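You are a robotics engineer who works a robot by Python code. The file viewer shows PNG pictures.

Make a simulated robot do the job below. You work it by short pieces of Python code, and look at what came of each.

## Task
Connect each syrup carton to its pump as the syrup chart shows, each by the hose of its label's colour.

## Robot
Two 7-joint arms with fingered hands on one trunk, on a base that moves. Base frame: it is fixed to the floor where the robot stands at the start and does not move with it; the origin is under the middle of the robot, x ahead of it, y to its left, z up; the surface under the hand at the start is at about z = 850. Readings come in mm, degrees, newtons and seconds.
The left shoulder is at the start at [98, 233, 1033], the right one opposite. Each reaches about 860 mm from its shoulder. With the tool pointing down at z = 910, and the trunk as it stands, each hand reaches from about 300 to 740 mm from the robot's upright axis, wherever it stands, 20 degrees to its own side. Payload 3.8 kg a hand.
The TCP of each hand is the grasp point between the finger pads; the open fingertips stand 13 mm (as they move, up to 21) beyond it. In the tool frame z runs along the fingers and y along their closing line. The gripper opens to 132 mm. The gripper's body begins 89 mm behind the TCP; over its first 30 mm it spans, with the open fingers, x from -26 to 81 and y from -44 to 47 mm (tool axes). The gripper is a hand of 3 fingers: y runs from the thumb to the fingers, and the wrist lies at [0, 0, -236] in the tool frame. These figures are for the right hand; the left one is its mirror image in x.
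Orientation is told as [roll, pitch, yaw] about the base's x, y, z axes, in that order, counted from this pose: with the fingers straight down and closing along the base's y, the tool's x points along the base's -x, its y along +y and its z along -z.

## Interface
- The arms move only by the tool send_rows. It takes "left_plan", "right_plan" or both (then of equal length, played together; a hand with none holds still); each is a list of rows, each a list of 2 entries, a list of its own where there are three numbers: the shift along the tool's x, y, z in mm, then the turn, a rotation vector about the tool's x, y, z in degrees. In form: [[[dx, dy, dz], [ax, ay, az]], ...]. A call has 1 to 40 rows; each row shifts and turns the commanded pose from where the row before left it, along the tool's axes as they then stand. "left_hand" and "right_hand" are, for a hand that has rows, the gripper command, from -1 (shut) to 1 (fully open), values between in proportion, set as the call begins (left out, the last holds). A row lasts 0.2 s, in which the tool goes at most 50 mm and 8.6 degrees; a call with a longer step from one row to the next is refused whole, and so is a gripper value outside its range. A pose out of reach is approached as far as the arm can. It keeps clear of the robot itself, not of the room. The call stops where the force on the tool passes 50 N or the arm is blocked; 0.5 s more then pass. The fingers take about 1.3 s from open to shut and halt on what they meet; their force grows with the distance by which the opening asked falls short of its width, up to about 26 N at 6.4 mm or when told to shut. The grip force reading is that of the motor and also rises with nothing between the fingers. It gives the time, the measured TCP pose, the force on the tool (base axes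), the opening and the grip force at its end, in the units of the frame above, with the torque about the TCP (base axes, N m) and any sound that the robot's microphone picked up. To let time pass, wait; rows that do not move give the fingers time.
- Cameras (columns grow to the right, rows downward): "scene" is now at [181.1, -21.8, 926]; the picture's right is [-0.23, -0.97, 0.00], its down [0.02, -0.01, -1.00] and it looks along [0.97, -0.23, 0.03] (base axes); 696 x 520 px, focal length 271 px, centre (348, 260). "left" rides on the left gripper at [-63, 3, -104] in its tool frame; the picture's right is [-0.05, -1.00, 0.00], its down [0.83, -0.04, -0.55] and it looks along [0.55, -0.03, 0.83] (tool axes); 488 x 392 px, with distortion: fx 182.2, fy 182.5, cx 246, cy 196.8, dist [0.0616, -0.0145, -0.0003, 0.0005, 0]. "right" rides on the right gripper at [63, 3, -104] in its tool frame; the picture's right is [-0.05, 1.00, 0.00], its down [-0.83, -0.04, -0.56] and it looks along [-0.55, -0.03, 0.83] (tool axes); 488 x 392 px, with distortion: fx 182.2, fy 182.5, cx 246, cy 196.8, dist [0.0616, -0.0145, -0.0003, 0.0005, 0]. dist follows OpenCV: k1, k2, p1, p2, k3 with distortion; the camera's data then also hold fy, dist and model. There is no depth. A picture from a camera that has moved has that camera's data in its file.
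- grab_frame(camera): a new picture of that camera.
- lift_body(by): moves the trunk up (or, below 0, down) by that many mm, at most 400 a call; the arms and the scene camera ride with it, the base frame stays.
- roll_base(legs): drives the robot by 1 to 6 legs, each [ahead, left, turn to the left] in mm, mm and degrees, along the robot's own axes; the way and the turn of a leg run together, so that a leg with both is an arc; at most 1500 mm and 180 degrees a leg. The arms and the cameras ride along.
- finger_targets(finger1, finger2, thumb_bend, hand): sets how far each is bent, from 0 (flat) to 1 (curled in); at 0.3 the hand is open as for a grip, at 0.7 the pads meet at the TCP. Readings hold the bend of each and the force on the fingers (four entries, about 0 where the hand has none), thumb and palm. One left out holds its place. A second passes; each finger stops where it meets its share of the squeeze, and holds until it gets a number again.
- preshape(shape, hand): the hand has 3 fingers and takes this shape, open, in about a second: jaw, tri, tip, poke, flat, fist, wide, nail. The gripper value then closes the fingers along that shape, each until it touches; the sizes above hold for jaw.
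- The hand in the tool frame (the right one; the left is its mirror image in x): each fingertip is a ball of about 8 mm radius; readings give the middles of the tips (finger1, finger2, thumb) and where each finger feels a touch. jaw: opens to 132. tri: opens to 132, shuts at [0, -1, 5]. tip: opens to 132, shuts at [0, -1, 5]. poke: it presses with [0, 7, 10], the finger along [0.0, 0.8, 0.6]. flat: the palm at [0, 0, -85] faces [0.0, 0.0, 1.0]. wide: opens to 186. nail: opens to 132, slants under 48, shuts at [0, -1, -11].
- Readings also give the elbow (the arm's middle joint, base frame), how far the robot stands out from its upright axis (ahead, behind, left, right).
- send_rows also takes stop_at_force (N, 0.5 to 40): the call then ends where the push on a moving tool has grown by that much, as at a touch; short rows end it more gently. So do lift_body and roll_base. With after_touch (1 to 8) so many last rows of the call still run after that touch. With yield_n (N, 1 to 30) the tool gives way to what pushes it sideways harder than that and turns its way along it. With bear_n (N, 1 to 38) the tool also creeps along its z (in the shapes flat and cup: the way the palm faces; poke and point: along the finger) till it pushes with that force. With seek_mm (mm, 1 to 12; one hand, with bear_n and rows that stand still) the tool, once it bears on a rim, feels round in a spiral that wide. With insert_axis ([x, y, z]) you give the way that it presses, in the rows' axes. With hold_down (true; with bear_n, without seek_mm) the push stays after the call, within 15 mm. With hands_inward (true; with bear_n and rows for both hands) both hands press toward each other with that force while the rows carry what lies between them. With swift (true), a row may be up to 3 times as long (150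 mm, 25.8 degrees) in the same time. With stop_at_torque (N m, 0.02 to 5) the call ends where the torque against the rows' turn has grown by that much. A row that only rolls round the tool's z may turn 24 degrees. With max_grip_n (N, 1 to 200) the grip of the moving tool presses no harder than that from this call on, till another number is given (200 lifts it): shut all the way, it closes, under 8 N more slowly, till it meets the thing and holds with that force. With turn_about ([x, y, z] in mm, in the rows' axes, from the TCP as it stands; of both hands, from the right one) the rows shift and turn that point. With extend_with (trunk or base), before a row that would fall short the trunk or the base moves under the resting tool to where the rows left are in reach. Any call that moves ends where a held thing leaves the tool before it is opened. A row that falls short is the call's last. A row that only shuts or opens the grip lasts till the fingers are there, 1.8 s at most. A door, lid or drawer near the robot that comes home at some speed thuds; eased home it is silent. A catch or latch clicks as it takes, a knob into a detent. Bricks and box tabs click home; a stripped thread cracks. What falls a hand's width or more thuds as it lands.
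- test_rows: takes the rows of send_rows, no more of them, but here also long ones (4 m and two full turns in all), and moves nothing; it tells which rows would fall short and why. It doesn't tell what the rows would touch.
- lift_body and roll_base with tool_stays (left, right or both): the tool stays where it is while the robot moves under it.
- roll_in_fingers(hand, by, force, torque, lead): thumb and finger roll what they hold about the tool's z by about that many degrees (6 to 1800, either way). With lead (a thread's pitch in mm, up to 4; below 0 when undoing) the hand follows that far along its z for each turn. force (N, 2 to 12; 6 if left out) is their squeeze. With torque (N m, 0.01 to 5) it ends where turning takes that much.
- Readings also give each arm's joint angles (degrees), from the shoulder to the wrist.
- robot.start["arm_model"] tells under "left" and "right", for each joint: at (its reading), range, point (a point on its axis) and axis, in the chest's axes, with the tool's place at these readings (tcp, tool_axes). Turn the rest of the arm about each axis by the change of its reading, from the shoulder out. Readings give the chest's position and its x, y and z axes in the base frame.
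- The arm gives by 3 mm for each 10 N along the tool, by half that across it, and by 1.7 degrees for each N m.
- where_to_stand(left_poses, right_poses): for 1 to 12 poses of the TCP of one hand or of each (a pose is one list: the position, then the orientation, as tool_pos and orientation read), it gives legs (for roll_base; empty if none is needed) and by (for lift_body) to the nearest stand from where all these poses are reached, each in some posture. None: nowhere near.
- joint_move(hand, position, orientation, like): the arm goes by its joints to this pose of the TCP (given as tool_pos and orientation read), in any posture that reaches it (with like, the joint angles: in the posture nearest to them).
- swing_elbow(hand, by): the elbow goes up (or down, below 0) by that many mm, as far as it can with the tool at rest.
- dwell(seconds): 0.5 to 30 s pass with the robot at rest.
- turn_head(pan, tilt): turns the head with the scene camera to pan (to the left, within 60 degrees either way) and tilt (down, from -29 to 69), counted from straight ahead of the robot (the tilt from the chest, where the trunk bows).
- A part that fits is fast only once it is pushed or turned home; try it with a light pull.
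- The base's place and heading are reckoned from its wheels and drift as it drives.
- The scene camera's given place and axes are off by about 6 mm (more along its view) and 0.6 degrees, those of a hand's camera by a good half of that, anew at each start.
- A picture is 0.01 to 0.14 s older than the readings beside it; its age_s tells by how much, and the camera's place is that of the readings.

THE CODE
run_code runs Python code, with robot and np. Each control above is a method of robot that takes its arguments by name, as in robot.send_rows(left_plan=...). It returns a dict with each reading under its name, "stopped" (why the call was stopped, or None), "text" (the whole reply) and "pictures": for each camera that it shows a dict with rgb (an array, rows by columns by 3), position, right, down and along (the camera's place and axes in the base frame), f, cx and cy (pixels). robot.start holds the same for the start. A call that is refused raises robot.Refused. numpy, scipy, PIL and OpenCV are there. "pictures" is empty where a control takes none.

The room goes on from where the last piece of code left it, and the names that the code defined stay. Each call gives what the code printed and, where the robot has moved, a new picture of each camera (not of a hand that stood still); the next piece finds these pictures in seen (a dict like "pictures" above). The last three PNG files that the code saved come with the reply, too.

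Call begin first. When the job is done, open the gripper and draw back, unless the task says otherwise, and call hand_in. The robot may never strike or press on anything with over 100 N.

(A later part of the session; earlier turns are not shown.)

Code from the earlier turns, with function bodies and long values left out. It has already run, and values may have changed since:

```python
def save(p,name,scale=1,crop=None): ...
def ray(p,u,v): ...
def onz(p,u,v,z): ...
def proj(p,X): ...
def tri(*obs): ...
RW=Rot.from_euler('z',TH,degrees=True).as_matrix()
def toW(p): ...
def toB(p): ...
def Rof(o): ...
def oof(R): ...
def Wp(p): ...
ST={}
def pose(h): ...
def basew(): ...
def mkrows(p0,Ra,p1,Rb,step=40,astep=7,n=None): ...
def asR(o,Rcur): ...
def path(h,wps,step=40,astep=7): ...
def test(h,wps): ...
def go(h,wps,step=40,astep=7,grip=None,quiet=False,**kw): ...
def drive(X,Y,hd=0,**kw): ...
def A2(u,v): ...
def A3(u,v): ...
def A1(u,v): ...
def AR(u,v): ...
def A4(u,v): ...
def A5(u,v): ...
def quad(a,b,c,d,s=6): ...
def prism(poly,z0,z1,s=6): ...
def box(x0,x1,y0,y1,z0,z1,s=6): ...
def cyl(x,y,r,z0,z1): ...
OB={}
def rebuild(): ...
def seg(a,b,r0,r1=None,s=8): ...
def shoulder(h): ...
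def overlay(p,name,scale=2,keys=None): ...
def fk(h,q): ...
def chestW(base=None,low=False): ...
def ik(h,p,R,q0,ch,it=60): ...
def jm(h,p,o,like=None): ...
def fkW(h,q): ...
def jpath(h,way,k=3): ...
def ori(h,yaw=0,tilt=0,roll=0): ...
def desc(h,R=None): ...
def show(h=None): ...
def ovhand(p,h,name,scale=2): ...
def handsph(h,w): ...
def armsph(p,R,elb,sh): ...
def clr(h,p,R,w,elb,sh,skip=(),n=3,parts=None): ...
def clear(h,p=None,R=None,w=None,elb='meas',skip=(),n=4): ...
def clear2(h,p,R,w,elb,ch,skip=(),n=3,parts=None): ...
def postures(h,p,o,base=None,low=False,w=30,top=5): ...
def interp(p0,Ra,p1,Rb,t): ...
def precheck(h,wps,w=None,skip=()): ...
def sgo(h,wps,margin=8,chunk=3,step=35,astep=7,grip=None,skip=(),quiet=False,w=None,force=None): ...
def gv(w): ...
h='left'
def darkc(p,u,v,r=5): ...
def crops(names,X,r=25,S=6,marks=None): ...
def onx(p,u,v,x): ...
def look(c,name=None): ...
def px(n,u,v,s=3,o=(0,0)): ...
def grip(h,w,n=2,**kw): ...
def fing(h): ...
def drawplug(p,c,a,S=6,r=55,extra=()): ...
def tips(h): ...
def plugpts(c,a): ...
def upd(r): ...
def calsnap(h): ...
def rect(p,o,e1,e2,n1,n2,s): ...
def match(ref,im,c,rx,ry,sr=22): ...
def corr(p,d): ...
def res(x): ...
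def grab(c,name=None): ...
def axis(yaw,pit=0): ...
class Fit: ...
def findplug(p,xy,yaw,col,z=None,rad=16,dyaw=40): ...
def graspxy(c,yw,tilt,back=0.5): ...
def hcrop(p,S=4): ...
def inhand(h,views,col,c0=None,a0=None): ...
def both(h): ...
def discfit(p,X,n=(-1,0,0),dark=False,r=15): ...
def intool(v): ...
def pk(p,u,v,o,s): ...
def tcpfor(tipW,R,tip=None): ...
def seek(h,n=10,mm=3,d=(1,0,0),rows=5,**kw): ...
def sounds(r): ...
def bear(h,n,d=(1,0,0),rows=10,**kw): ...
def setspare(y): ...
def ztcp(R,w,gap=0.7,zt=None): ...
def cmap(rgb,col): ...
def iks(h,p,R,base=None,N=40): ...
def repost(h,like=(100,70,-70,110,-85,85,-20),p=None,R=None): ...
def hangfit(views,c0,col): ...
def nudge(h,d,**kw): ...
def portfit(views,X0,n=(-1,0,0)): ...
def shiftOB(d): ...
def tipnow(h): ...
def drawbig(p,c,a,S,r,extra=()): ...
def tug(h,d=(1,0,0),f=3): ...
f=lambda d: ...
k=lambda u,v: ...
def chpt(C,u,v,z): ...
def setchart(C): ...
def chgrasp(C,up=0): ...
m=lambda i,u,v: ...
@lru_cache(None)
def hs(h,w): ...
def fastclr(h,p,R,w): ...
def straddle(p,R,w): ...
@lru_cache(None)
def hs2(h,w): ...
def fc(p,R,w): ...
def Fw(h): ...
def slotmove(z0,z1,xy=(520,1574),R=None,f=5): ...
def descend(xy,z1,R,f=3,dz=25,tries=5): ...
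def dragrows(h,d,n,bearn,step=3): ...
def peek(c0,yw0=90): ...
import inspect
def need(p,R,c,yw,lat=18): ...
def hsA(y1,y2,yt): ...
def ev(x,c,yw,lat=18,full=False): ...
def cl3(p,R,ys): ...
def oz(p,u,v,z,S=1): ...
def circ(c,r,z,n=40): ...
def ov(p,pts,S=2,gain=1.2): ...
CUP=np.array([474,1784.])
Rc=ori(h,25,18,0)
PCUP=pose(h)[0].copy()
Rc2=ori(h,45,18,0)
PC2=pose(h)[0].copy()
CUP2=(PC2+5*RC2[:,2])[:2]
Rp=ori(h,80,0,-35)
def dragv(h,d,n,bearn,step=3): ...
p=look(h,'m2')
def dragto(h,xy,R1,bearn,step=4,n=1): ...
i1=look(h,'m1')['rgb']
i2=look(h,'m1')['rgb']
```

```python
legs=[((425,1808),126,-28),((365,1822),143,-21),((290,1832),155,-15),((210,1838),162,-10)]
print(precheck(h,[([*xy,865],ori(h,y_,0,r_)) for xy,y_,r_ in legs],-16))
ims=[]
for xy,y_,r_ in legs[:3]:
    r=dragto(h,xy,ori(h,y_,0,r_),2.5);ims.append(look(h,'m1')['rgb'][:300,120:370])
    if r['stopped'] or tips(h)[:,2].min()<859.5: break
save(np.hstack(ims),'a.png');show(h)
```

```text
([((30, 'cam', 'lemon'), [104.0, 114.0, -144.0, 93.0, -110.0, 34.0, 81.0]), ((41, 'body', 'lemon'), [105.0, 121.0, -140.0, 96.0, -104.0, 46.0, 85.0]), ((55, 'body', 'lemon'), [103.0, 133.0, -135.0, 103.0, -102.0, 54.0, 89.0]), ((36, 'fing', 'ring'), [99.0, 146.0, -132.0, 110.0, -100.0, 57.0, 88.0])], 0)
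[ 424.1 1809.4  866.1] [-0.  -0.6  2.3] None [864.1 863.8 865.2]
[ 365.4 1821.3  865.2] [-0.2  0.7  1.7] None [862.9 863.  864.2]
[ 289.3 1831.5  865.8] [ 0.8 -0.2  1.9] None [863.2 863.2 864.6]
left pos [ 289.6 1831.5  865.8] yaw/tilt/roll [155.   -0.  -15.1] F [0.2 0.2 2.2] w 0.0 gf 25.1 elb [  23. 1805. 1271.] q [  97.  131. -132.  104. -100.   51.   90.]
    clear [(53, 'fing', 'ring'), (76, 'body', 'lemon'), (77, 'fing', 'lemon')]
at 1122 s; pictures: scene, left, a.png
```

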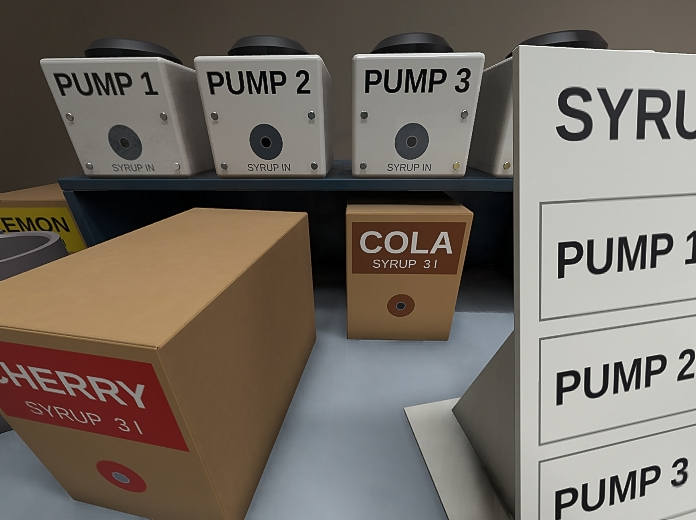

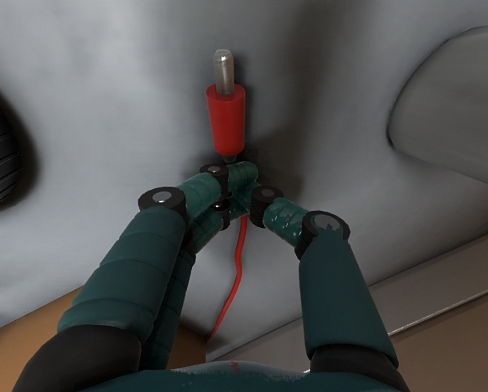

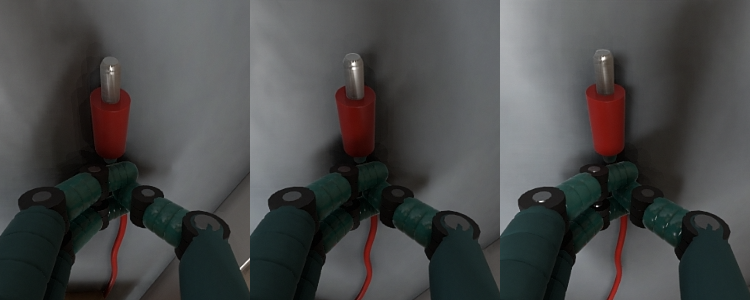

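```python
legs=[((215,1870),148,-15),((150,1930),130,-17),((105,2000),115,-20),((75,2055),115,-20)]
OB['side']=np.array([[x,2155,z] for x in np.arange(-400,590,10) for z in np.arange(851,1400,10)]);rebuild()
print(precheck(h,[([*xy,865],ori(h,y_,0,r_)) for xy,y_,r_ in legs],-16))
ims=[]
for xy,y_,r_ in legs[:3]:
    r=dragto(h,xy,ori(h,y_,0,r_),2.5);ims.append(look(h,'m1')['rgb'][:,120:370])
    if r['stopped'] or tips(h)[:,2].min()<859.5 or np.linalg.norm(pose(h)[0][:2]-xy)>8: break
save(np.hstack(ims),'a.png');show(h)
```

```text
([((54, 'fing', 'ring'), [92.0, 145.0, -132.0, 109.0, -102.0, 46.0, 74.0]), ((71, 'fing', 'glass'), [74.0, 146.0, -136.0, 104.0, -77.0, 21.0, 30.0]), ((87, 'body', 'table'), [75.0, 146.0, -146.0, 90.0, -24.0, 21.0, -40.0]), ((39, 'cam', 'side'), [77.0, 146.0, -146.0, 82.0, -33.0, 28.0, -34.0])], 4)
[ 216.  1871.9  864.2] [ 1.  -0.7  3.7] None [861.5 861.8 863.9]
[ 149.3 1928.7  865.9] [ 0.6 -1.1  2.3] None [863.3 863.5 865.6]
[ 112.2 1990.4  866. ] [ 0.2 -1.2  0.2] None [863.7 863.8 865.8]
left pos [ 112.3 1990.4  866. ] yaw/tilt/roll [117.1   0.4 -19.4] F [0.6 1.1 1.5] w 0.0 gf 24.9 elb [ -72. 1794. 1314.] q [  76.  146. -147.   91.  -26.   20.  -37.]
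    clear [(89, 'body', 'table'), (104, 'cam', 'table'), (106, 'cam', 'side')]
at 1138 s; pictures: scene, left, a.png
```

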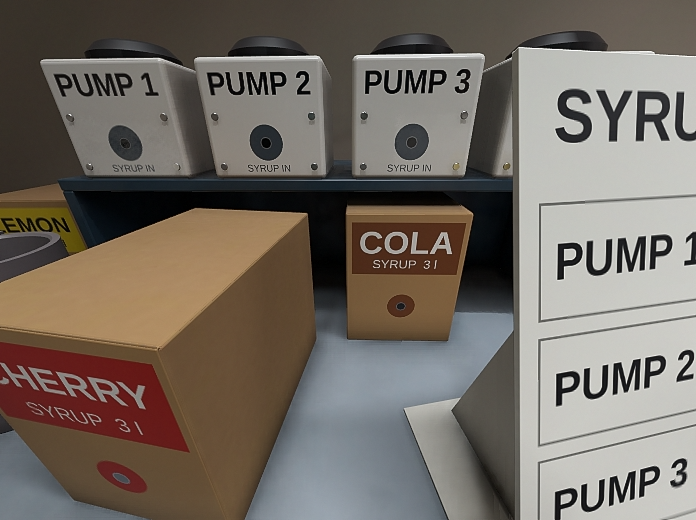

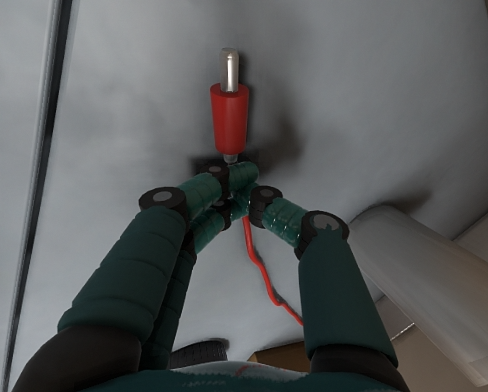

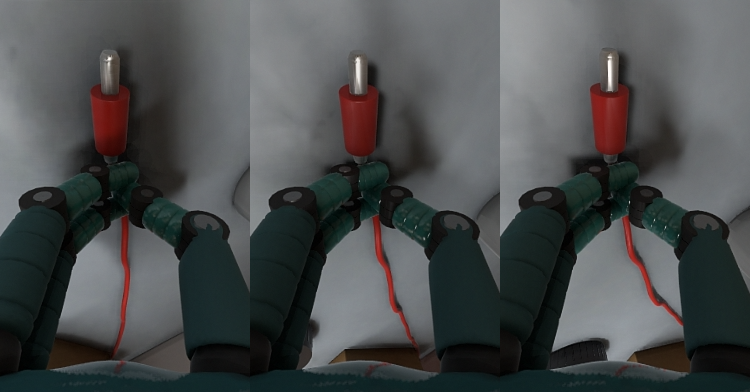

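```python
p,R=pose(h)
r=go(h,[(p+[3,-2,15],R)],step=3,quiet=True)
assert sgo(h,[([150,1940,960],ori(h,100,5,-15)),([270,1850,1080],ori(h,50,12,0)),([340,1810,1100],ori(h,25,12,0))],margin=8,grip=gv(104),w=104)
p=look(h,'m1');save(ov(p,circ(CUP,38,851)),'a.png')
```

```text
ABORT None 60.22682585064777 15.804453435971002 ['left hand out of reach, approached as far as the arm can: row 1 (row 1: joint 2 at its end (1 is at the shoulder); short by 18.0 mm and 5.0 degrees)']
left pos [ 191.1 1908.4 1003.5] yaw/tilt/roll [ 81.5   8.8 -10.4] F [ 0.7 -0.7 -0.3] w 102.9 gf 0.0 elb [  79. 1664. 1430.] q [ -5. 147. -92. 105.  35.  34. -97.]
    clear [(62, 'fing', 'glass'), (150, 'body', 'glass'), (156, 'cam', 'glass')]
Traceback (most recent call last):
  File "code155", line 3, in <module>
    assert sgo(h,[([150,1940,960],ori(h,100,5,-15)),([270,1850,1080],ori(h,50,12,0)),([340,1810,1100],ori(h,25,12,0))],margin=8,grip=gv(104),w=104)
           ~~~^^^^^^^^^^^^^^^^^^^^^^^^^^^^^^^^^^^^^^^^^^^^^^^^^^^^^^^^^^^^^^^^^^^^^^^^^^^^^^^^^^^^^^^^^^^^^^^^^^^^^^^^^^^^^^^^^^^^^^^^^^^^^^^^^^^^^
AssertionError
at 1143 s; pictures: scene, left
```

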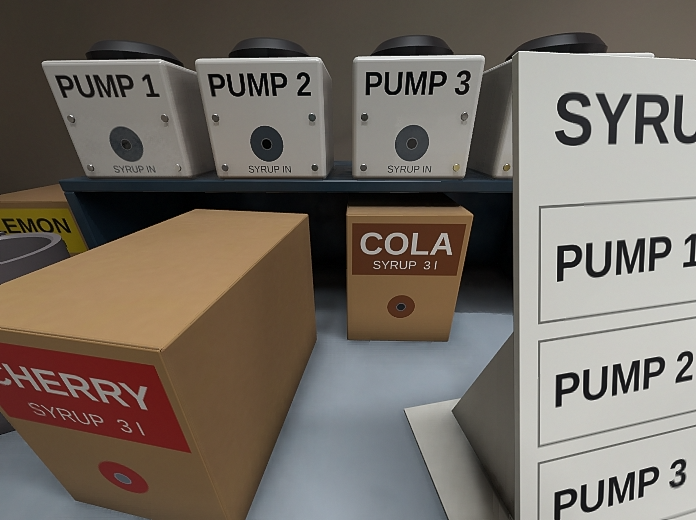

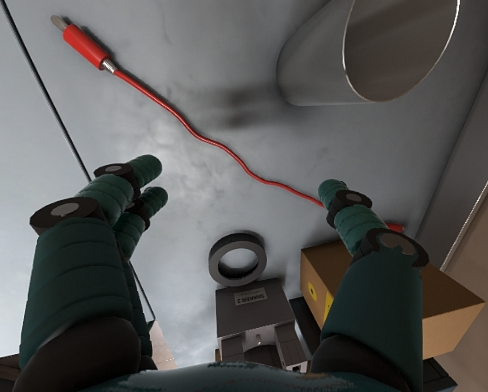

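```python
p,R=pose(h)
test(h,[(p+[-10,10,130],ori(h,81,25,-10))])
r=go(h,[(p+[-10,10,130],ori(h,81,25,-10))],step=25)
if pose(h)[0][2]>1090:
    repost(h,like=(95,125,-90,90,-80,75,-45),p=[340,1810,1130],R=ori(h,25,12,0))
    p=look(h,'m1');save(ov(p,circ(CUP,38,851)),'a.png')
```

```text
left hand would fall short: row 1 (row 1: joint 2 at its end (1 is at the shoulder); short by 130.0 mm and 16.0 degrees; another posture of the arm reaches the last pose; with extend_with the robot looks for a place from which the rows are in reach)
left fingertips at the last pose, as now bent (base frame): [[2187.0, 754.0, 1123.0], [2166.0, 749.0, 1113.0], [2198.0, 635.0, 1140.0]]
left pos [ 192.5 1908.8 1004.2] yaw/tilt/roll [ 81.4   9.  -10.8] F [-0.2 -0.8 -0.3] w 102.9 gf 0.1 elb [  95. 1658. 1424.] q [ -10.  147.  -90.  105.   42.   37. -102.]
    clear [(61, 'fing', 'glass'), (150, 'body', 'glass'), (156, 'cam', 'glass')]
at 1144 s; pictures: scene
```

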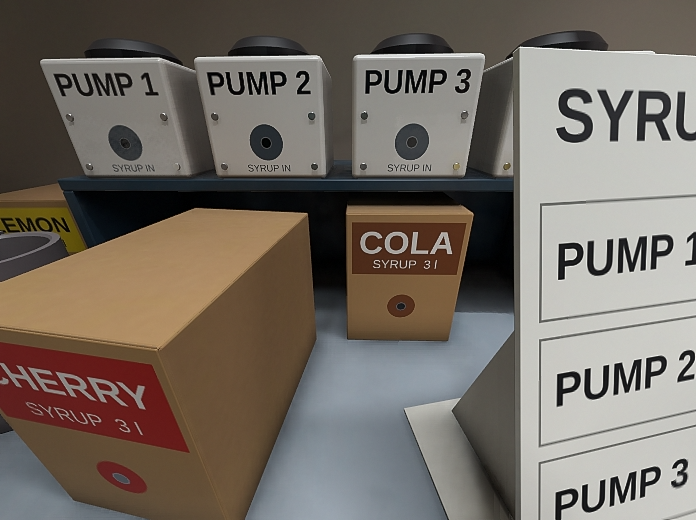

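```python
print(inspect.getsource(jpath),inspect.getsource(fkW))
def jcheck(h,q1,w=None,n=12):
    q0=np.array(ST[h+'_joint angles']);ch=chestW();c_,A_=ch;w=ST[h+'_grip_width'] if w is None else w
    for t in np.linspace(0,1,n):
        q=q0+(np.array(q1)-q0)*t;x,Rx,pts,ax=fk(h,q);p=A_@x+c_;print(p.round(),clear2(h,p,A_@Rx,w,A_@pts[3]+c_,ch,n=2))
for tgt,R in(([340,1810,1130],ori(h,25,12,0)),([300,1850,1200],ori(h,45,35,0))):
    q,e,ok=ik(h,tgt,R,(95,125,-90,90,-80,75,-45),chestW());print(q.round(),ok);jcheck(h,q)
test(h,[([260,1900,1060],ori(h,70,20,-10)),([330,1880,1100],ori(h,50,25,0))])
```

```text
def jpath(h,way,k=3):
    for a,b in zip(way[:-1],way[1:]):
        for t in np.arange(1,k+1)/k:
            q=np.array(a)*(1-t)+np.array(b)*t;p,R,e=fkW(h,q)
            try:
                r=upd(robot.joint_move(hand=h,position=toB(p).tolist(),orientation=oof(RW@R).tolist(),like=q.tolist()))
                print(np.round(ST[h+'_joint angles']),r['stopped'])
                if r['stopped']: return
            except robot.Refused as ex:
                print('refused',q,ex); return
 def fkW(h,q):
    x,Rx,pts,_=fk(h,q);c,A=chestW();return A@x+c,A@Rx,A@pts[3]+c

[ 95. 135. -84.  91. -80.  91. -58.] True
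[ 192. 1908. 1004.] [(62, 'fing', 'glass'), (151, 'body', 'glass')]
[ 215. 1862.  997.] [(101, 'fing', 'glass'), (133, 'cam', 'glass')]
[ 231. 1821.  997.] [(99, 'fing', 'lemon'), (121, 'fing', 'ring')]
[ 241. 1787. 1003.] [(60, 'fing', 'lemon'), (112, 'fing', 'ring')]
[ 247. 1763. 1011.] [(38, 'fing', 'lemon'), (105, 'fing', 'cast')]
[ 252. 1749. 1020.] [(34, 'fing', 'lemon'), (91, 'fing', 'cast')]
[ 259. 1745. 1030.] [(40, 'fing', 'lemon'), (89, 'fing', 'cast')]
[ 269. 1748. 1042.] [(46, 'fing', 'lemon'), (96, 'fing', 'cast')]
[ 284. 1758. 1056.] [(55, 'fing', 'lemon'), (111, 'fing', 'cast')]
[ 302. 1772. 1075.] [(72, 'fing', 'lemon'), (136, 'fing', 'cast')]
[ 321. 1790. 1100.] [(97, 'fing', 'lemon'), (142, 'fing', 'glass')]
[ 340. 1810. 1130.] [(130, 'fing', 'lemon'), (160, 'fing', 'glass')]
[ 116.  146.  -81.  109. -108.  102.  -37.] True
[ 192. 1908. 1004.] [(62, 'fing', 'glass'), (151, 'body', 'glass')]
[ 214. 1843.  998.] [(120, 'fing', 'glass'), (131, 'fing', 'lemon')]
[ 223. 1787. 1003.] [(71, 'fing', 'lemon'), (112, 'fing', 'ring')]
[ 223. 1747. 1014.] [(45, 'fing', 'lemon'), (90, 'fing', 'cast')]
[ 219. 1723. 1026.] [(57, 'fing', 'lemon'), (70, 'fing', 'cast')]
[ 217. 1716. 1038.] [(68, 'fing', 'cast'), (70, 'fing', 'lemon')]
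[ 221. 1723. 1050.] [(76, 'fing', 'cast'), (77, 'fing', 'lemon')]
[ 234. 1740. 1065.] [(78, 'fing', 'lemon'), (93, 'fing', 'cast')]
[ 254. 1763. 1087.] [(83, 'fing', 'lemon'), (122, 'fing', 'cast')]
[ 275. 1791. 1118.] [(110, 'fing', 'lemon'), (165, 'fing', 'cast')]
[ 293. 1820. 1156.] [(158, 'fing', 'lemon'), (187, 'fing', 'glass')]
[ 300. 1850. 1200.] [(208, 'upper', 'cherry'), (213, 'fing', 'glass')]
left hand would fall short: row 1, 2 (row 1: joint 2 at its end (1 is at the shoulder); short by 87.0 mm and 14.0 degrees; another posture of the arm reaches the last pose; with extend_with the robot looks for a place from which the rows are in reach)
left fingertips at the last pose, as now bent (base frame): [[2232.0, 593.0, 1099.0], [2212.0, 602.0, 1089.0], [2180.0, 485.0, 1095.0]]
at 1144 s; pictures: scene
```

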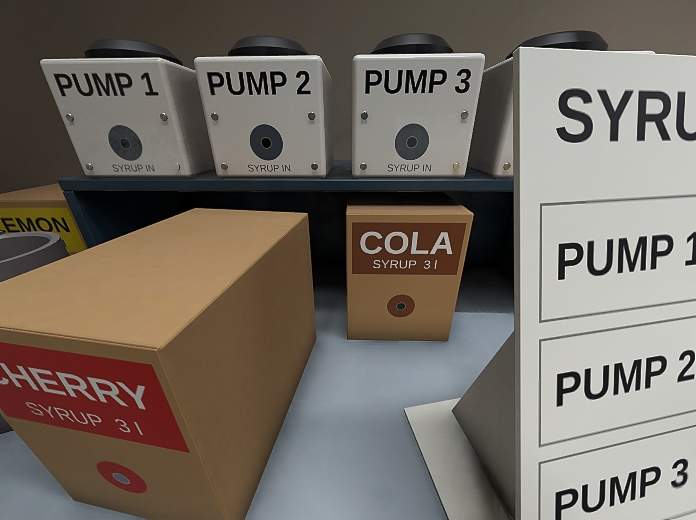

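```python
jpath(h,[ST['left_joint angles'],q],k=4);show(h)
assert sgo(h,[([350,1810,1100],ori(h,25,12,0))],margin=8,w=104)
p=look(h,'m1');save(ov(p,circ(CUP,38,851)),'a.png')
```

```text
[ 20. 147. -87. 106.   6.  53. -87.] None
[ 54. 147. -86. 108. -33.  70. -69.] None
[ 80. 147. -82. 109. -68.  83. -54.] None
[ 114.  146.  -80.  109. -106.  101.  -37.] None
left pos [ 299.1 1849.6 1199.3] yaw/tilt/roll [45.1 34.7 -0.2] F [-0.3 -0.2  0. ] w 102.9 gf 0.1 elb [ -45. 1812. 1241.] q [ 114.  146.  -80.  109. -106.  101.  -37.]
    clear [(211, 'upper', 'cherry'), (213, 'fing', 'glass'), (217, 'fing', 'lemon')]
left pos [ 351.2 1810.2 1100.6] yaw/tilt/roll [25.  11.9  0.2] F [ 0.3 -0.4 -0.3] w 102.9 gf 0.1 elb [  19. 1805. 1249.] q [ 116.  135. -100.   91.  -90.   95.  -57.]
    clear [(105, 'fing', 'lemon'), (137, 'fing', 'glass'), (183, 'cam', 'wall')]
at 1153 s; pictures: scene, left, a.png
```

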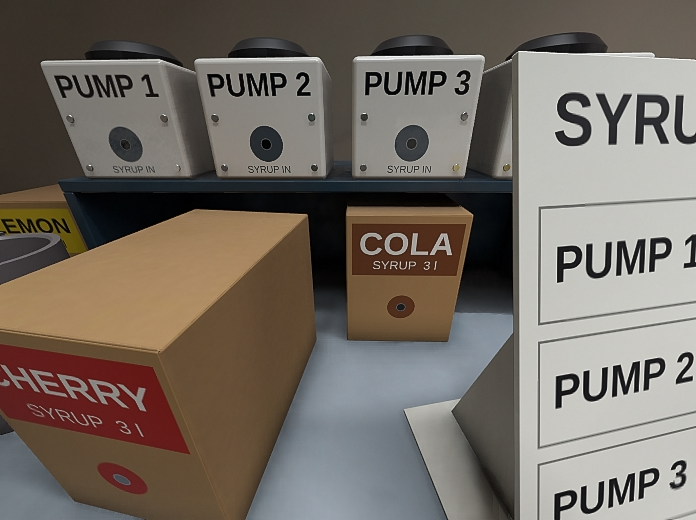

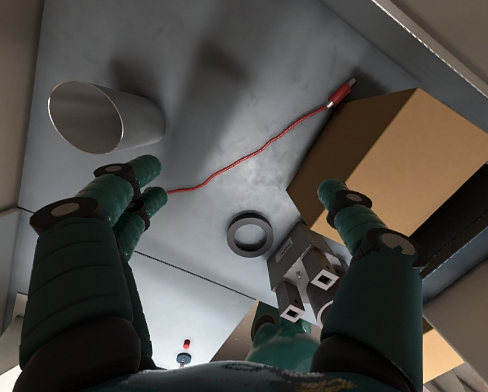

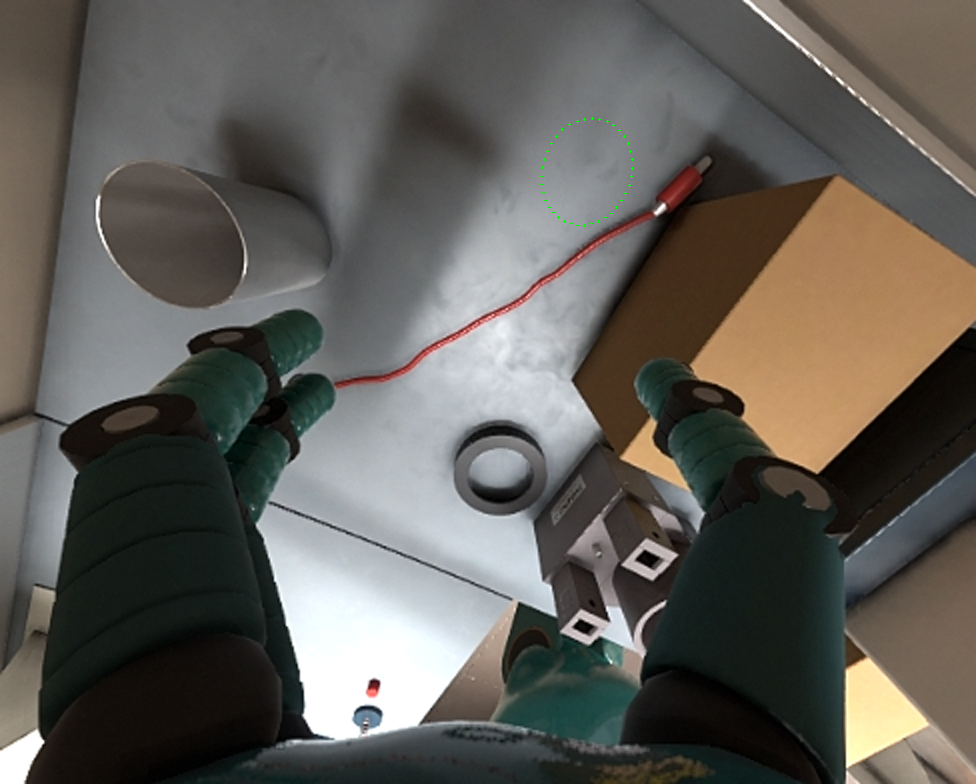

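```python
cab=np.array([oz(p,u,v,854.5,2) for u,v in((655,213),(620,230),(590,247),(560,272),(525,298),(480,320),(430,350))]);print(cab)
xy=np.array([412,np.interp(412,cab[::-1,0],cab[::-1,1])]);print(xy)
Rq=ori(h,150,0,0)
grip(h,0,n=7,max_grip_n=25)
W=[([380,1800,1080],ori(h,90,5,0)),([400,1785,1030],Rq),([*xy,885],Rq)]
print(precheck(h,W+[([215,1840,866],ori(h,153,0,0))],-16))
assert sgo(h,W,margin=6,w=-16)
p=look(h,'m1');save(ov(p,[[*t[:2],854.5] for t in tips(h)]),'a.png')
```

```text
[[ 477.3 1715.4  854.5]
 [ 452.6 1734.1  854.5]
 [ 429.  1749.5  854.5]
 [ 398.5 1761.8  854.5]
 [ 363.1 1778.5  854.5]
 [ 324.3 1806.5  854.5]
 [ 273.8 1836.7  854.5]]
[ 412.  1756.4]
([((110, 'fing', 'lemon'), [114.0, 121.0, -107.0, 77.0, -84.0, 97.0, 5.0]), ((65, 'fing', 'lemon'), [111.0, 117.0, -116.0, 73.0, -73.0, 86.0, 63.0]), ((11, 'fing', 'lemon'), [98.0, 104.0, -134.0, 74.0, -56.0, 56.0, 61.0]), ((20, 'fing', 'lemon'), [94.0, 140.0, -131.0, 101.0, -78.0, 54.0, 62.0])], 0)
left pos [ 412.7 1756.3  885.1] yaw/tilt/roll [150.1  -0.   -0.2] F [-0.7 -0.5 -0.1] w 0.0 gf 25.4 elb [ 153. 1743. 1271.] q [  90.  106. -124.   76.  -58.   57.   63.]
    clear [(8, 'fing', 'lemon'), (17, 'body', 'lemon'), (31, 'cam', 'lemon')]
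at 1173 s; pictures: scene, left, a.png
```

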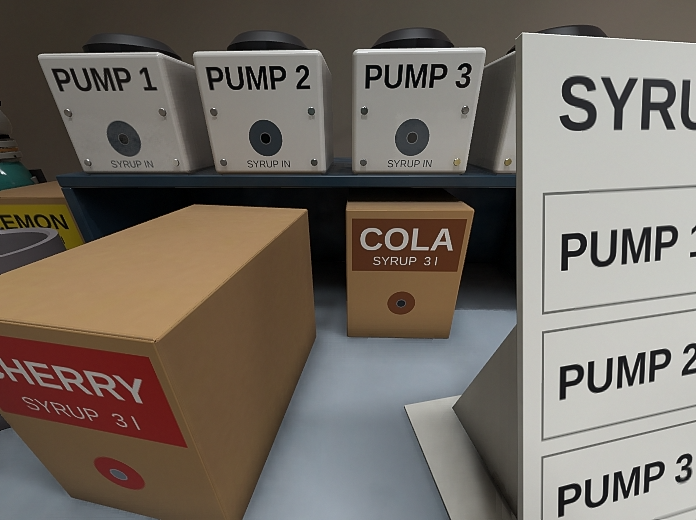

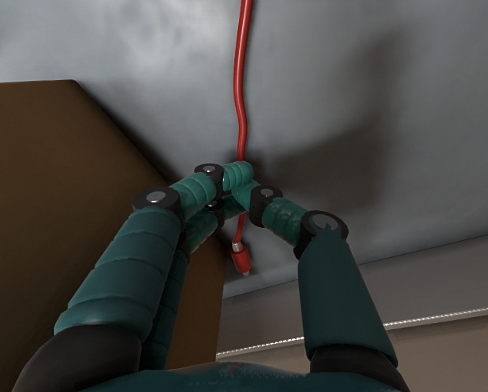

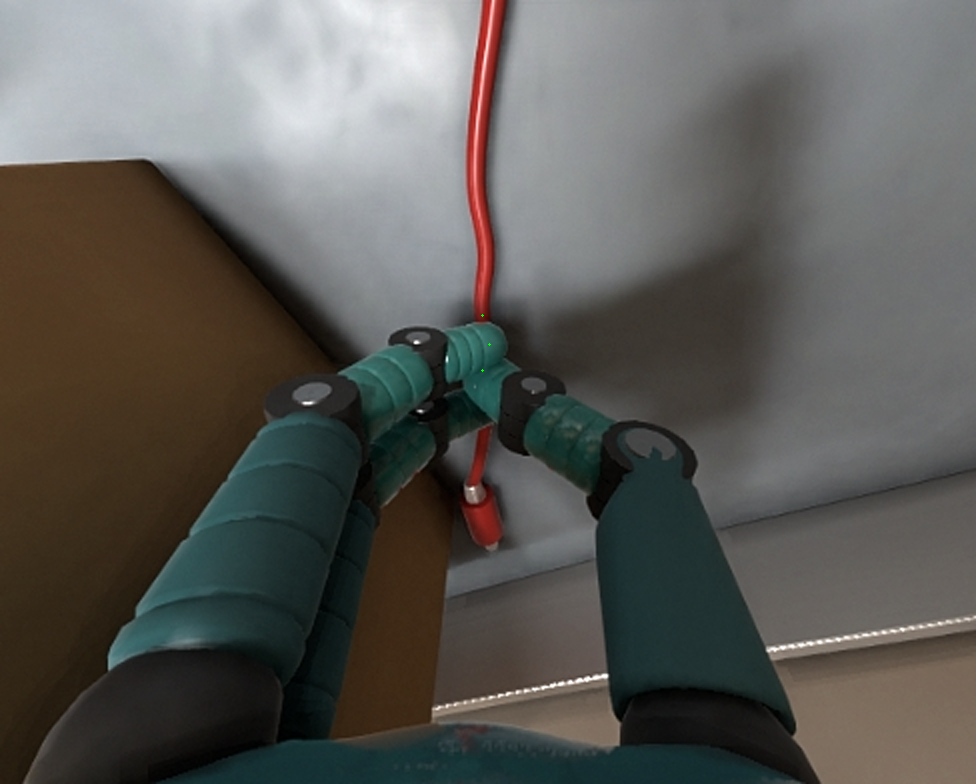

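```python
r=go(h,[([*xy+[0,1],874],Rq),([*xy+[0,1],863],Rq)],step=2.5,stop_at_force=2.5,quiet=True);print(tips(h))
ims=[]
for xy_ in((350,1788),(280,1818),(215,1842)):
    r=dragto(h,xy_,ori(h,153,0,0),2.5,n=2);ims.append(look(h,'m1')['rgb'][:,120:370])
    if r['stopped'] or tips(h)[:,2].min()<859.5 or np.linalg.norm(pose(h)[0][:2]-xy_)>8: break
save(np.hstack(ims),'a.png');show(h)
```

```text
[[ 400.4 1760.   864.4]
 [ 421.6 1748.8  863.3]
 [ 411.7 1756.7  865.9]]
[ 351.7 1787.4  868.1] [ 0.8 -0.5  2.1] None [864.2 864.1 866.2]
[ 278.9 1818.2  867.6] [ 1.1 -0.5  2.4] None [863.7 864.3 865.7]
[ 214.5 1842.8  866.7] [ 0.3 -0.2  3.5] None [862.8 863.3 864.8]
left pos [ 214.6 1842.7  866.7] yaw/tilt/roll [153.3  -0.   -0.1] F [ 1.  -0.5  2.9] w 0.0 gf 25.0 elb [   1. 1791. 1306.] q [  77.  135. -125.  101.  -66.   44.   57.]
    clear [(46, 'fing', 'ring'), (78, 'fing', 'glass'), (85, 'body', 'glass')]
at 1195 s; pictures: scene, left, a.png
```

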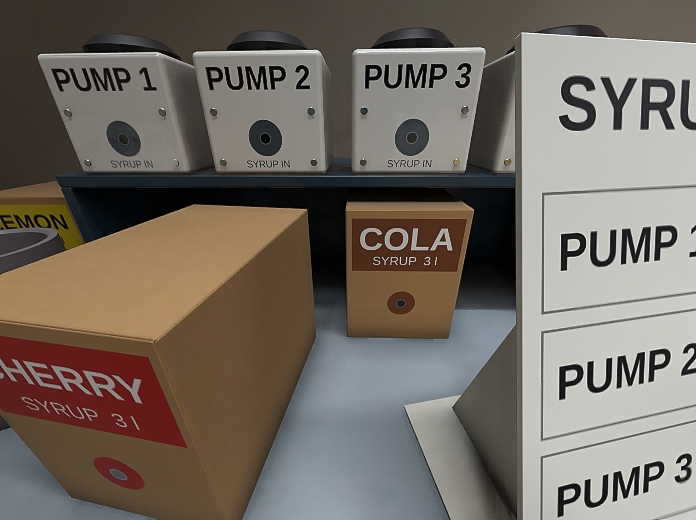

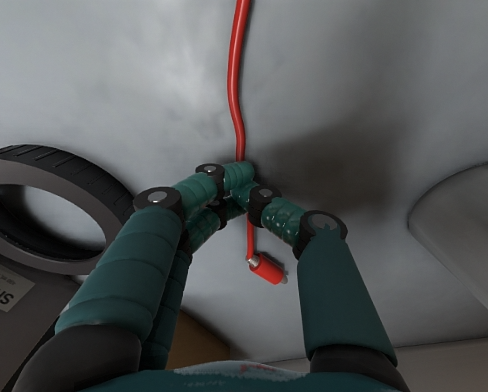

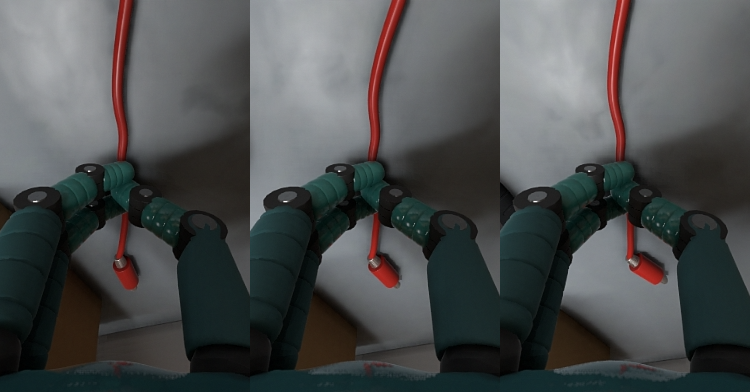

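```python
p,R=pose(h)
r=go(h,[(p+[0,0,15],R)],step=3,quiet=True)
assert sgo(h,[([260,1850,960],ori(h,140,3,0)),([310,1880,1040],ori(h,100,10,0)),(PC2+[0,0,85],Rc2)],margin=8,w=-16)
grip(h,104,n=6)
p=look(h,'m1');save(ov(p,circ(CUP2,38,980)),'a.png')
```

```text
left pos [ 300.7 1983.9 1038.1] yaw/tilt/roll [44.9 18.3 -0.4] F [0.9 0.1 0.3] w 0.0 gf 25.3 elb [ -15. 1798. 1300.] q [  85.  139. -106.   74.  -72.   63.  -65.]
    clear [(42, 'fing', 'glass'), (129, 'cam', 'side'), (132, 'fing', 'side')]
at 1208 s; pictures: scene, left, a.png
```

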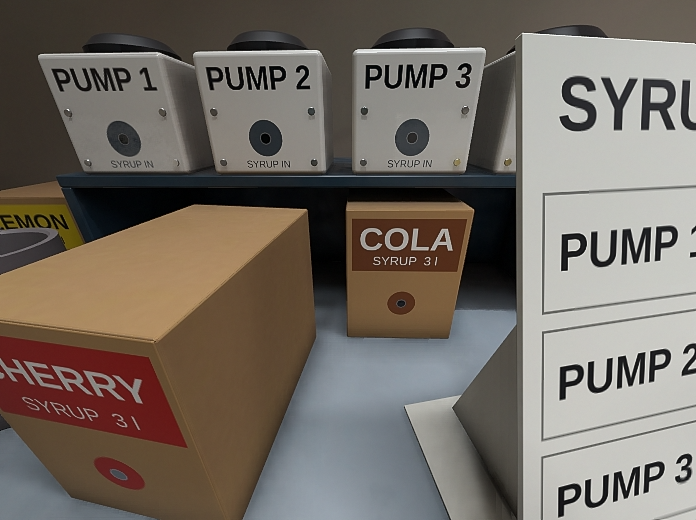

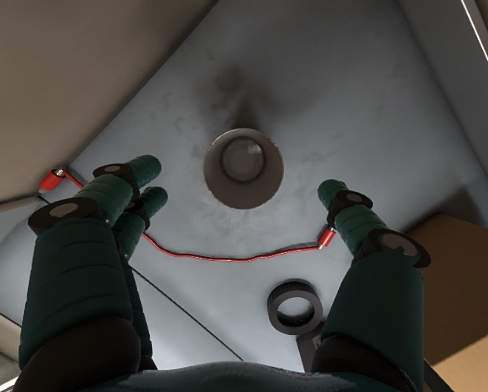

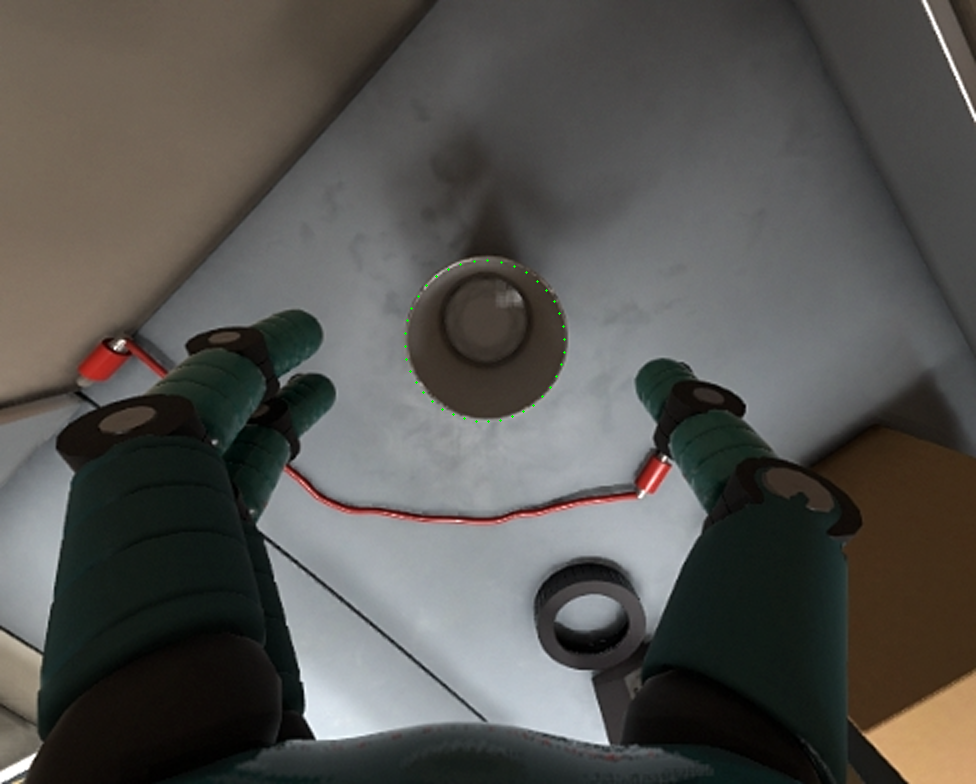

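```python
del OB['glass'];rebuild()
assert sgo(h,[(PC2+[0,0,0.5],Rc2)],margin=4,w=104,force=3,step=15)
grip(h,0,n=8,max_grip_n=10);fing(h);z0=pose(h)[0][2]
assert ST['left_grip_width']>60
assert sgo(h,[(PC2+[0,0,28],Rc2),([400,1870,z0+28],ori(h,35,18,0)),([*PCUP[:2],z0+20],Rc)],margin=8,w=70,step=20,astep=4)
r=go(h,[([*PCUP[:2],z0+4],Rc)],step=4,quiet=True)
r=go(h,[([*PCUP[:2],z0-4],Rc)],step=1.5,stop_at_force=2.5);fing(h)
upd(robot.dwell(seconds=1));print(np.array(ST['left_mean force'])@RW,PCUP)
```

```text
left pos [ 300.4 1985.8  952.2] yaw/tilt/roll [45.1 18.4 -0.1] F [ 0.2 -0.5 -0.4] w 102.4 gf 0.1 elb [   3. 1800. 1283.] q [  90.  135. -123.   76.  -71.   49.  -63.]
    clear [(110, 'fing', 'side'), (127, 'cam', 'side'), (153, 'body', 'side')]
 w 68.3 gf 9.7 ff [5.0, 5.0, 0.0, 0.0, 10.4, 0.1] tips [[-11.8, 41.5, 4.7], [11.7, 39.4, 4.2], [-0.4, -46.4, 3.4]] touch [[-11.1, 34.6, 4.1], [9.3, 33.2, 6.4], [0.1, -40.6, 3.8]]
left pos [ 471.2 1783.   972. ] yaw/tilt/roll [24.8 18.2  0.4] F [-0.1 -0.4 -1. ] w 68.3 gf 9.7 elb [ 119. 1763. 1285.] q [  85.  114. -104.   80.  -78.   56.  -52.]
    clear [(23, 'fing', 'lemon'), (69, 'body', 'lemon'), (76, 'cam', 'lemon')]
left pos [ 470.8 1782.4  951.8] yaw/tilt/roll [25.3 17.9 -0.2] F [-0.1 -0.9 -0.3] w 68.2 gf 10.4 elb [ 124. 1758. 1284.] q [  83.  113. -105.   80.  -77.   52.  -52.]
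    clear [(21, 'fing', 'lemon'), (54, 'body', 'lemon'), (64, 'cam', 'lemon')]
STOPPED stopped in row 6 (left hand): the force on the tool changed by as much as was asked; the commanded pose now lies on the row's line, as far along as the tool got
 w 68.2 gf 10.4 ff [5.4, 4.9, 0.0, 0.1, 10.4, 0.0] tips [[-11.8, 41.5, 4.7], [11.7, 39.4, 4.2], [-0.4, -46.4, 3.4]] touch [[-11.0, 34.8, 5.4], [8.4, 33.1, 5.8], [0.9, -40.0, 4.6]]
[-0.1 -0.2 -0.2] [ 470.2 1782.1  951.9]
at 1225 s; pictures: scene, left
```

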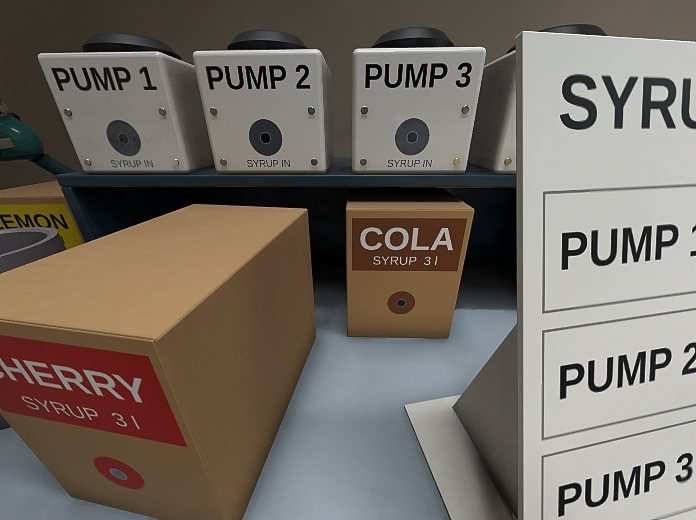

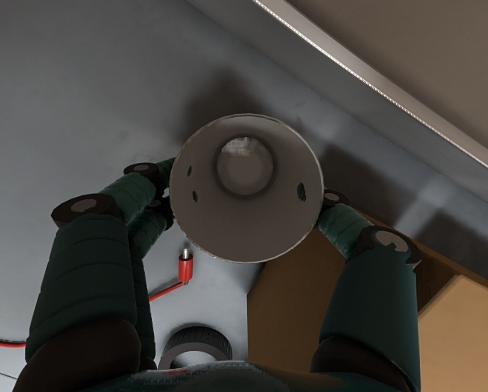

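```python
grip(h,104,n=6)
assert sgo(h,[(pose(h)[0]+[0,0,80],Rc)],margin=4,w=104,step=20)
OB['glass']=cyl(472,1783,38,851,980);rebuild()
assert sgo(h,[([330,1810,1040],ori(h,20,10,0))],margin=8,w=104)
p=look(h,'m1');c,yw=findplug(p,[305,1820],20,'red');save(drawplug(p,c,axis(yw),5,50),'a.png')
WP=[([c[0],c[1],866],ori(h,yw,3,0)),([270,1810,1000],ori(h,10,8,0)),([110,1770,1100],ori(h,0,12,0)),([70,1650,1110],ori(h,-10,12,0)),([70,1500,1110],ori(h,-15,12,0)),([130,1370,1090],ori(h,-10,8,0)),([240,1328,1070],ori(h,0,3,0)),([250,1328,1070],ori(h,0,24,0))]
for b in((-185,1293,-30),(-185,1293,0),(-230,1293,0),(-200,1293,15)):
    ch=chestW(b);q=np.array([100,110,-100,80,-80,70,-50.]);print(b)
    for pp,RR in WP:
        q,e,ok=ik(h,pp,RR,q,ch);print('  ',ok,q.round(),e.round(),clear2(h,np.array(pp,float),RR,18,e,ch,n=1))
```

```text
left pos [ 471.1 1782.8 1032. ] yaw/tilt/roll [24.8 18.  -0.3] F [ 0.1 -0.   0.7] w 102.4 gf 0.0 elb [ 108. 1764. 1289.] q [ 87. 117. -95.  78. -79.  66. -55.]
    clear [(36, 'fing', 'lemon'), (76, 'cam', 'wall'), (85, 'fing', 'wall')]
left pos [ 329.5 1809.3 1039.5] yaw/tilt/roll [19.9  9.8 -0.2] F [ 0.6  0.7 -0.3] w 102.4 gf 0.1 elb [  -8. 1797. 1299.] q [ 89. 138. -96.  97. -75.  74. -64.]
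    clear [(60, 'fing', 'lemon'), (96, 'fing', 'glass'), (148, 'body', 'lemon')]
plug [ 322.4 1790.   860. ] yaw 21.3 score 34
(-185, 1293, -30)
   True [  88.  121. -126.   92.  -69.   48.  -63.] [  72. 1775. 1282.] [(41, 'cam', 'glass')]
   True [  92.  145. -104.  104.  -78.   71.  -75.] [ -57. 1796. 1285.] [(81, 'fing', 'lemon')]
   False [112. 146. -73. 120. -69. 114. -61.] [ -15. 1805. 1184.] [(162, 'fing', 'cast')]
   False [112. 146. -61. 143. -49. 114. -45.] [ -18. 1805. 1187.] [(129, 'fing', 'cast')]
   False [ 67. 146. -29. 143. -33.  86. -47.] [ -60. 1751. 1379.] [(114, 'fing', 'cherry')]
   True [-20. 129.  59. 143. -57.  75.   2.] [ 129. 1667. 1382.] [(72, 'fing', 'cherry')]
   True [-34. 140.  52. 118. -58.  70.  -8.] [ 159. 1607. 1388.] [(24, 'fing', 'pump2')]
   True [-25. 143.  48. 133. -80.  65.  14.] [ 141. 1599. 1411.] [(14, 'fing', 'pump2')]
(-185, 1293, 0)
   True [  88.   75. -109.   69.  -68.   59.  -63.] [  42. 1781. 1233.] [(41, 'cam', 'glass')]
   True [ 105.   96. -108.   89.  -74.   69.  -71.] [ -55. 1820. 1294.] [(81, 'fing', 'lemon')]
   True [121. 127. -98. 122. -76.  90. -71.] [-222. 1839. 1264.] [(162, 'fing', 'cast')]
   True [126. 124. -92. 141. -68.  91. -57.] [-205. 1841. 1272.] [(129, 'fing', 'cast')]
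   False [ 69.  57.  -9. 143. -65. 114.  -5.] [  52. 1775. 1201.] [(114, 'fing', 'cherry')]
   True [ 87.  43. -42. 128. -82. 114.   2.] [ 143. 1644. 1200.] [(72, 'fing', 'cherry')]
   True [ 89.  34. -48.  98. -93. 112. -10.] [ 158. 1595. 1190.] [(24, 'fing', 'pump2')]
   True [  89.   38.  -53.  115. -109.  108.   -2.] [ 153. 1613. 1195.] [(14, 'fing', 'pump2')]
(-230, 1293, 0)
   True [  87.   65. -107.   52.  -63.   63.  -70.] [  34. 1748. 1209.] [(41, 'cam', 'glass')]
   True [ 103.   87. -107.   77.  -70.   69.  -74.] [ -56. 1802. 1290.] [(81, 'fing', 'lemon')]
   True [ 121.  119. -101.  115.  -77.   87.  -71.] [-225. 1841. 1282.] [(162, 'fing', 'cast')]
   True [126. 116. -97. 134. -71.  87. -57.] [-211. 1839. 1291.] [(129, 'fing', 'cast')]
   True [129.  90. -93. 141. -67.  77. -31.] [ -91. 1789. 1358.] [(114, 'fing', 'cherry')]
   True [127.  58. -94. 121. -68.  72. -17.] [  28. 1660. 1387.] [(72, 'fing', 'cherry')]
   True [121.  42. -97.  88. -64.  77. -25.] [  78. 1583. 1351.] [(24, 'fing', 'pump2')]
   True [ 128.   45. -104.  106.  -85.   64.   -4.] [  56. 1593. 1385.] [(14, 'fing', 'pump2')]
(-200, 1293, 15)
   True [ 88.  42. -99.  32. -66.  71. -78.] [  30. 1710. 1173.] [(41, 'cam', 'glass')]
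   True [ 101.   67. -100.   67.  -70.   72.  -78.] [ -58. 1786. 1276.] [(81, 'fing', 'lemon')]
   True [117.  99. -98. 110. -72.  79. -73.] [-232. 1829. 1317.] [(162, 'fing', 'cast')]
   True [122.  98. -94. 129. -69.  79. -61.] [-227. 1824. 1330.] [(129, 'fing', 'cast')]
   True [128.  75. -90. 135. -67.  72. -36.] [-120. 1773. 1378.] [(114, 'fing', 'cherry')]
   True [129.  44. -90. 115. -66.  71. -23.] [  -3. 1649. 1392.] [(72, 'fing', 'cherry')]
   True [124.  26. -93.  80. -62.  78. -31.] [  51. 1566. 1347.] [(24, 'fing', 'pump2')]
   True [ 131.   31. -100.  100.  -81.   60.  -10.] [  26. 1578. 1388.] [(14, 'fing', 'pump2')]
at 1232 s; pictures: scene, left, a.png
```

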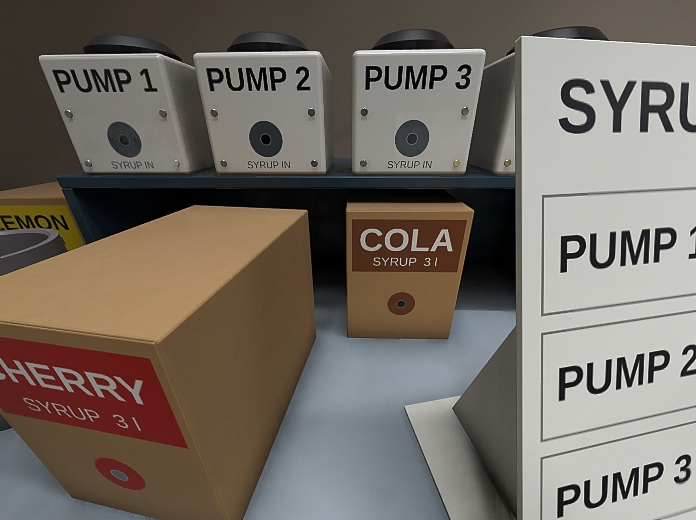

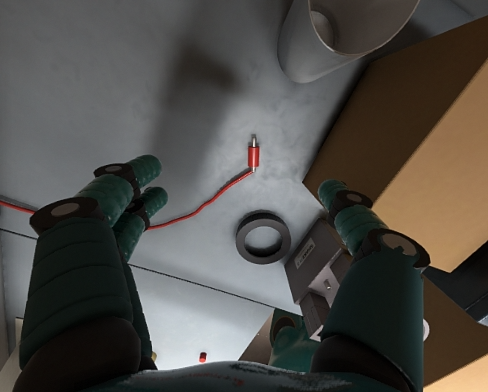

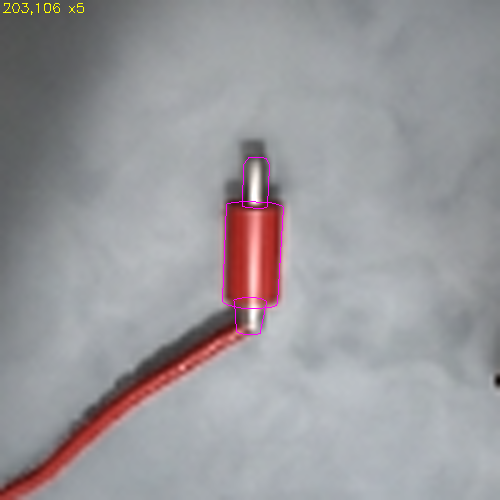

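```python
assert sgo(h,[([280,1770,1130],ori(h,15,12,0))],margin=8,w=104,grip=gv(60))
drive(-230,1293,0,tool_stays='left');show(h);show('right')
upd(robot.turn_head(pan=0,tilt=10))
s=look('scene','s1');p=look(h,'m1')
c,yw=findplug(p,[322,1790],21,'red')
pts=[[313,1573.4,1002],[313,1691,1002],[492,1696,1002],[494.5,1577,1002]]
save(ov(p,np.vstack([pts,circ((472,1783),38,980)])),'a.png')
```

```text
left pos [ 280.9 1770.  1131.2] yaw/tilt/roll [15.3 11.7  0.3] F [ 0.9 -0.4  0.2] w 60.0 gf 0.0 elb [ -56. 1795. 1307.] q [ 90. 146. -78. 108. -73.  89. -62.]
    clear [(125, 'fing', 'lemon'), (171, 'fing', 'cast'), (199, 'fing', 'pump1')]
base [-223.5 1297.9   -0.5] None
left pos [ 283.9 1766.1 1130.9] yaw/tilt/roll [14.8 12.2  0.3] F [ 1.1  1.2 -0.1] w 60.2 gf 0.1 elb [ -45. 1810. 1285.] q [ 94.  87. -68.  80. -84.  94. -60.]
    clear [(123, 'fing', 'lemon'), (169, 'fing', 'cast'), (195, 'fing', 'pump1')]
right pos [ 178.2 1047.  1283.8] yaw/tilt/roll [-0.1 44.9 -0.4] F [ 0.5  0.7 -0.5] w 43.5 gf 0.1 elb [-120.  795. 1364.] q [136.  94. -82. 128. -84.  84. -26.]
    clear [(165, 'fing', 'chart'), (166, 'fing', 'pump4'), (185, 'fing', 'pump3')]
plug [ 327.6 1789.7  860. ] yaw 23.4 score 45
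at 1242 s; pictures: scene, right, left, a.png
```

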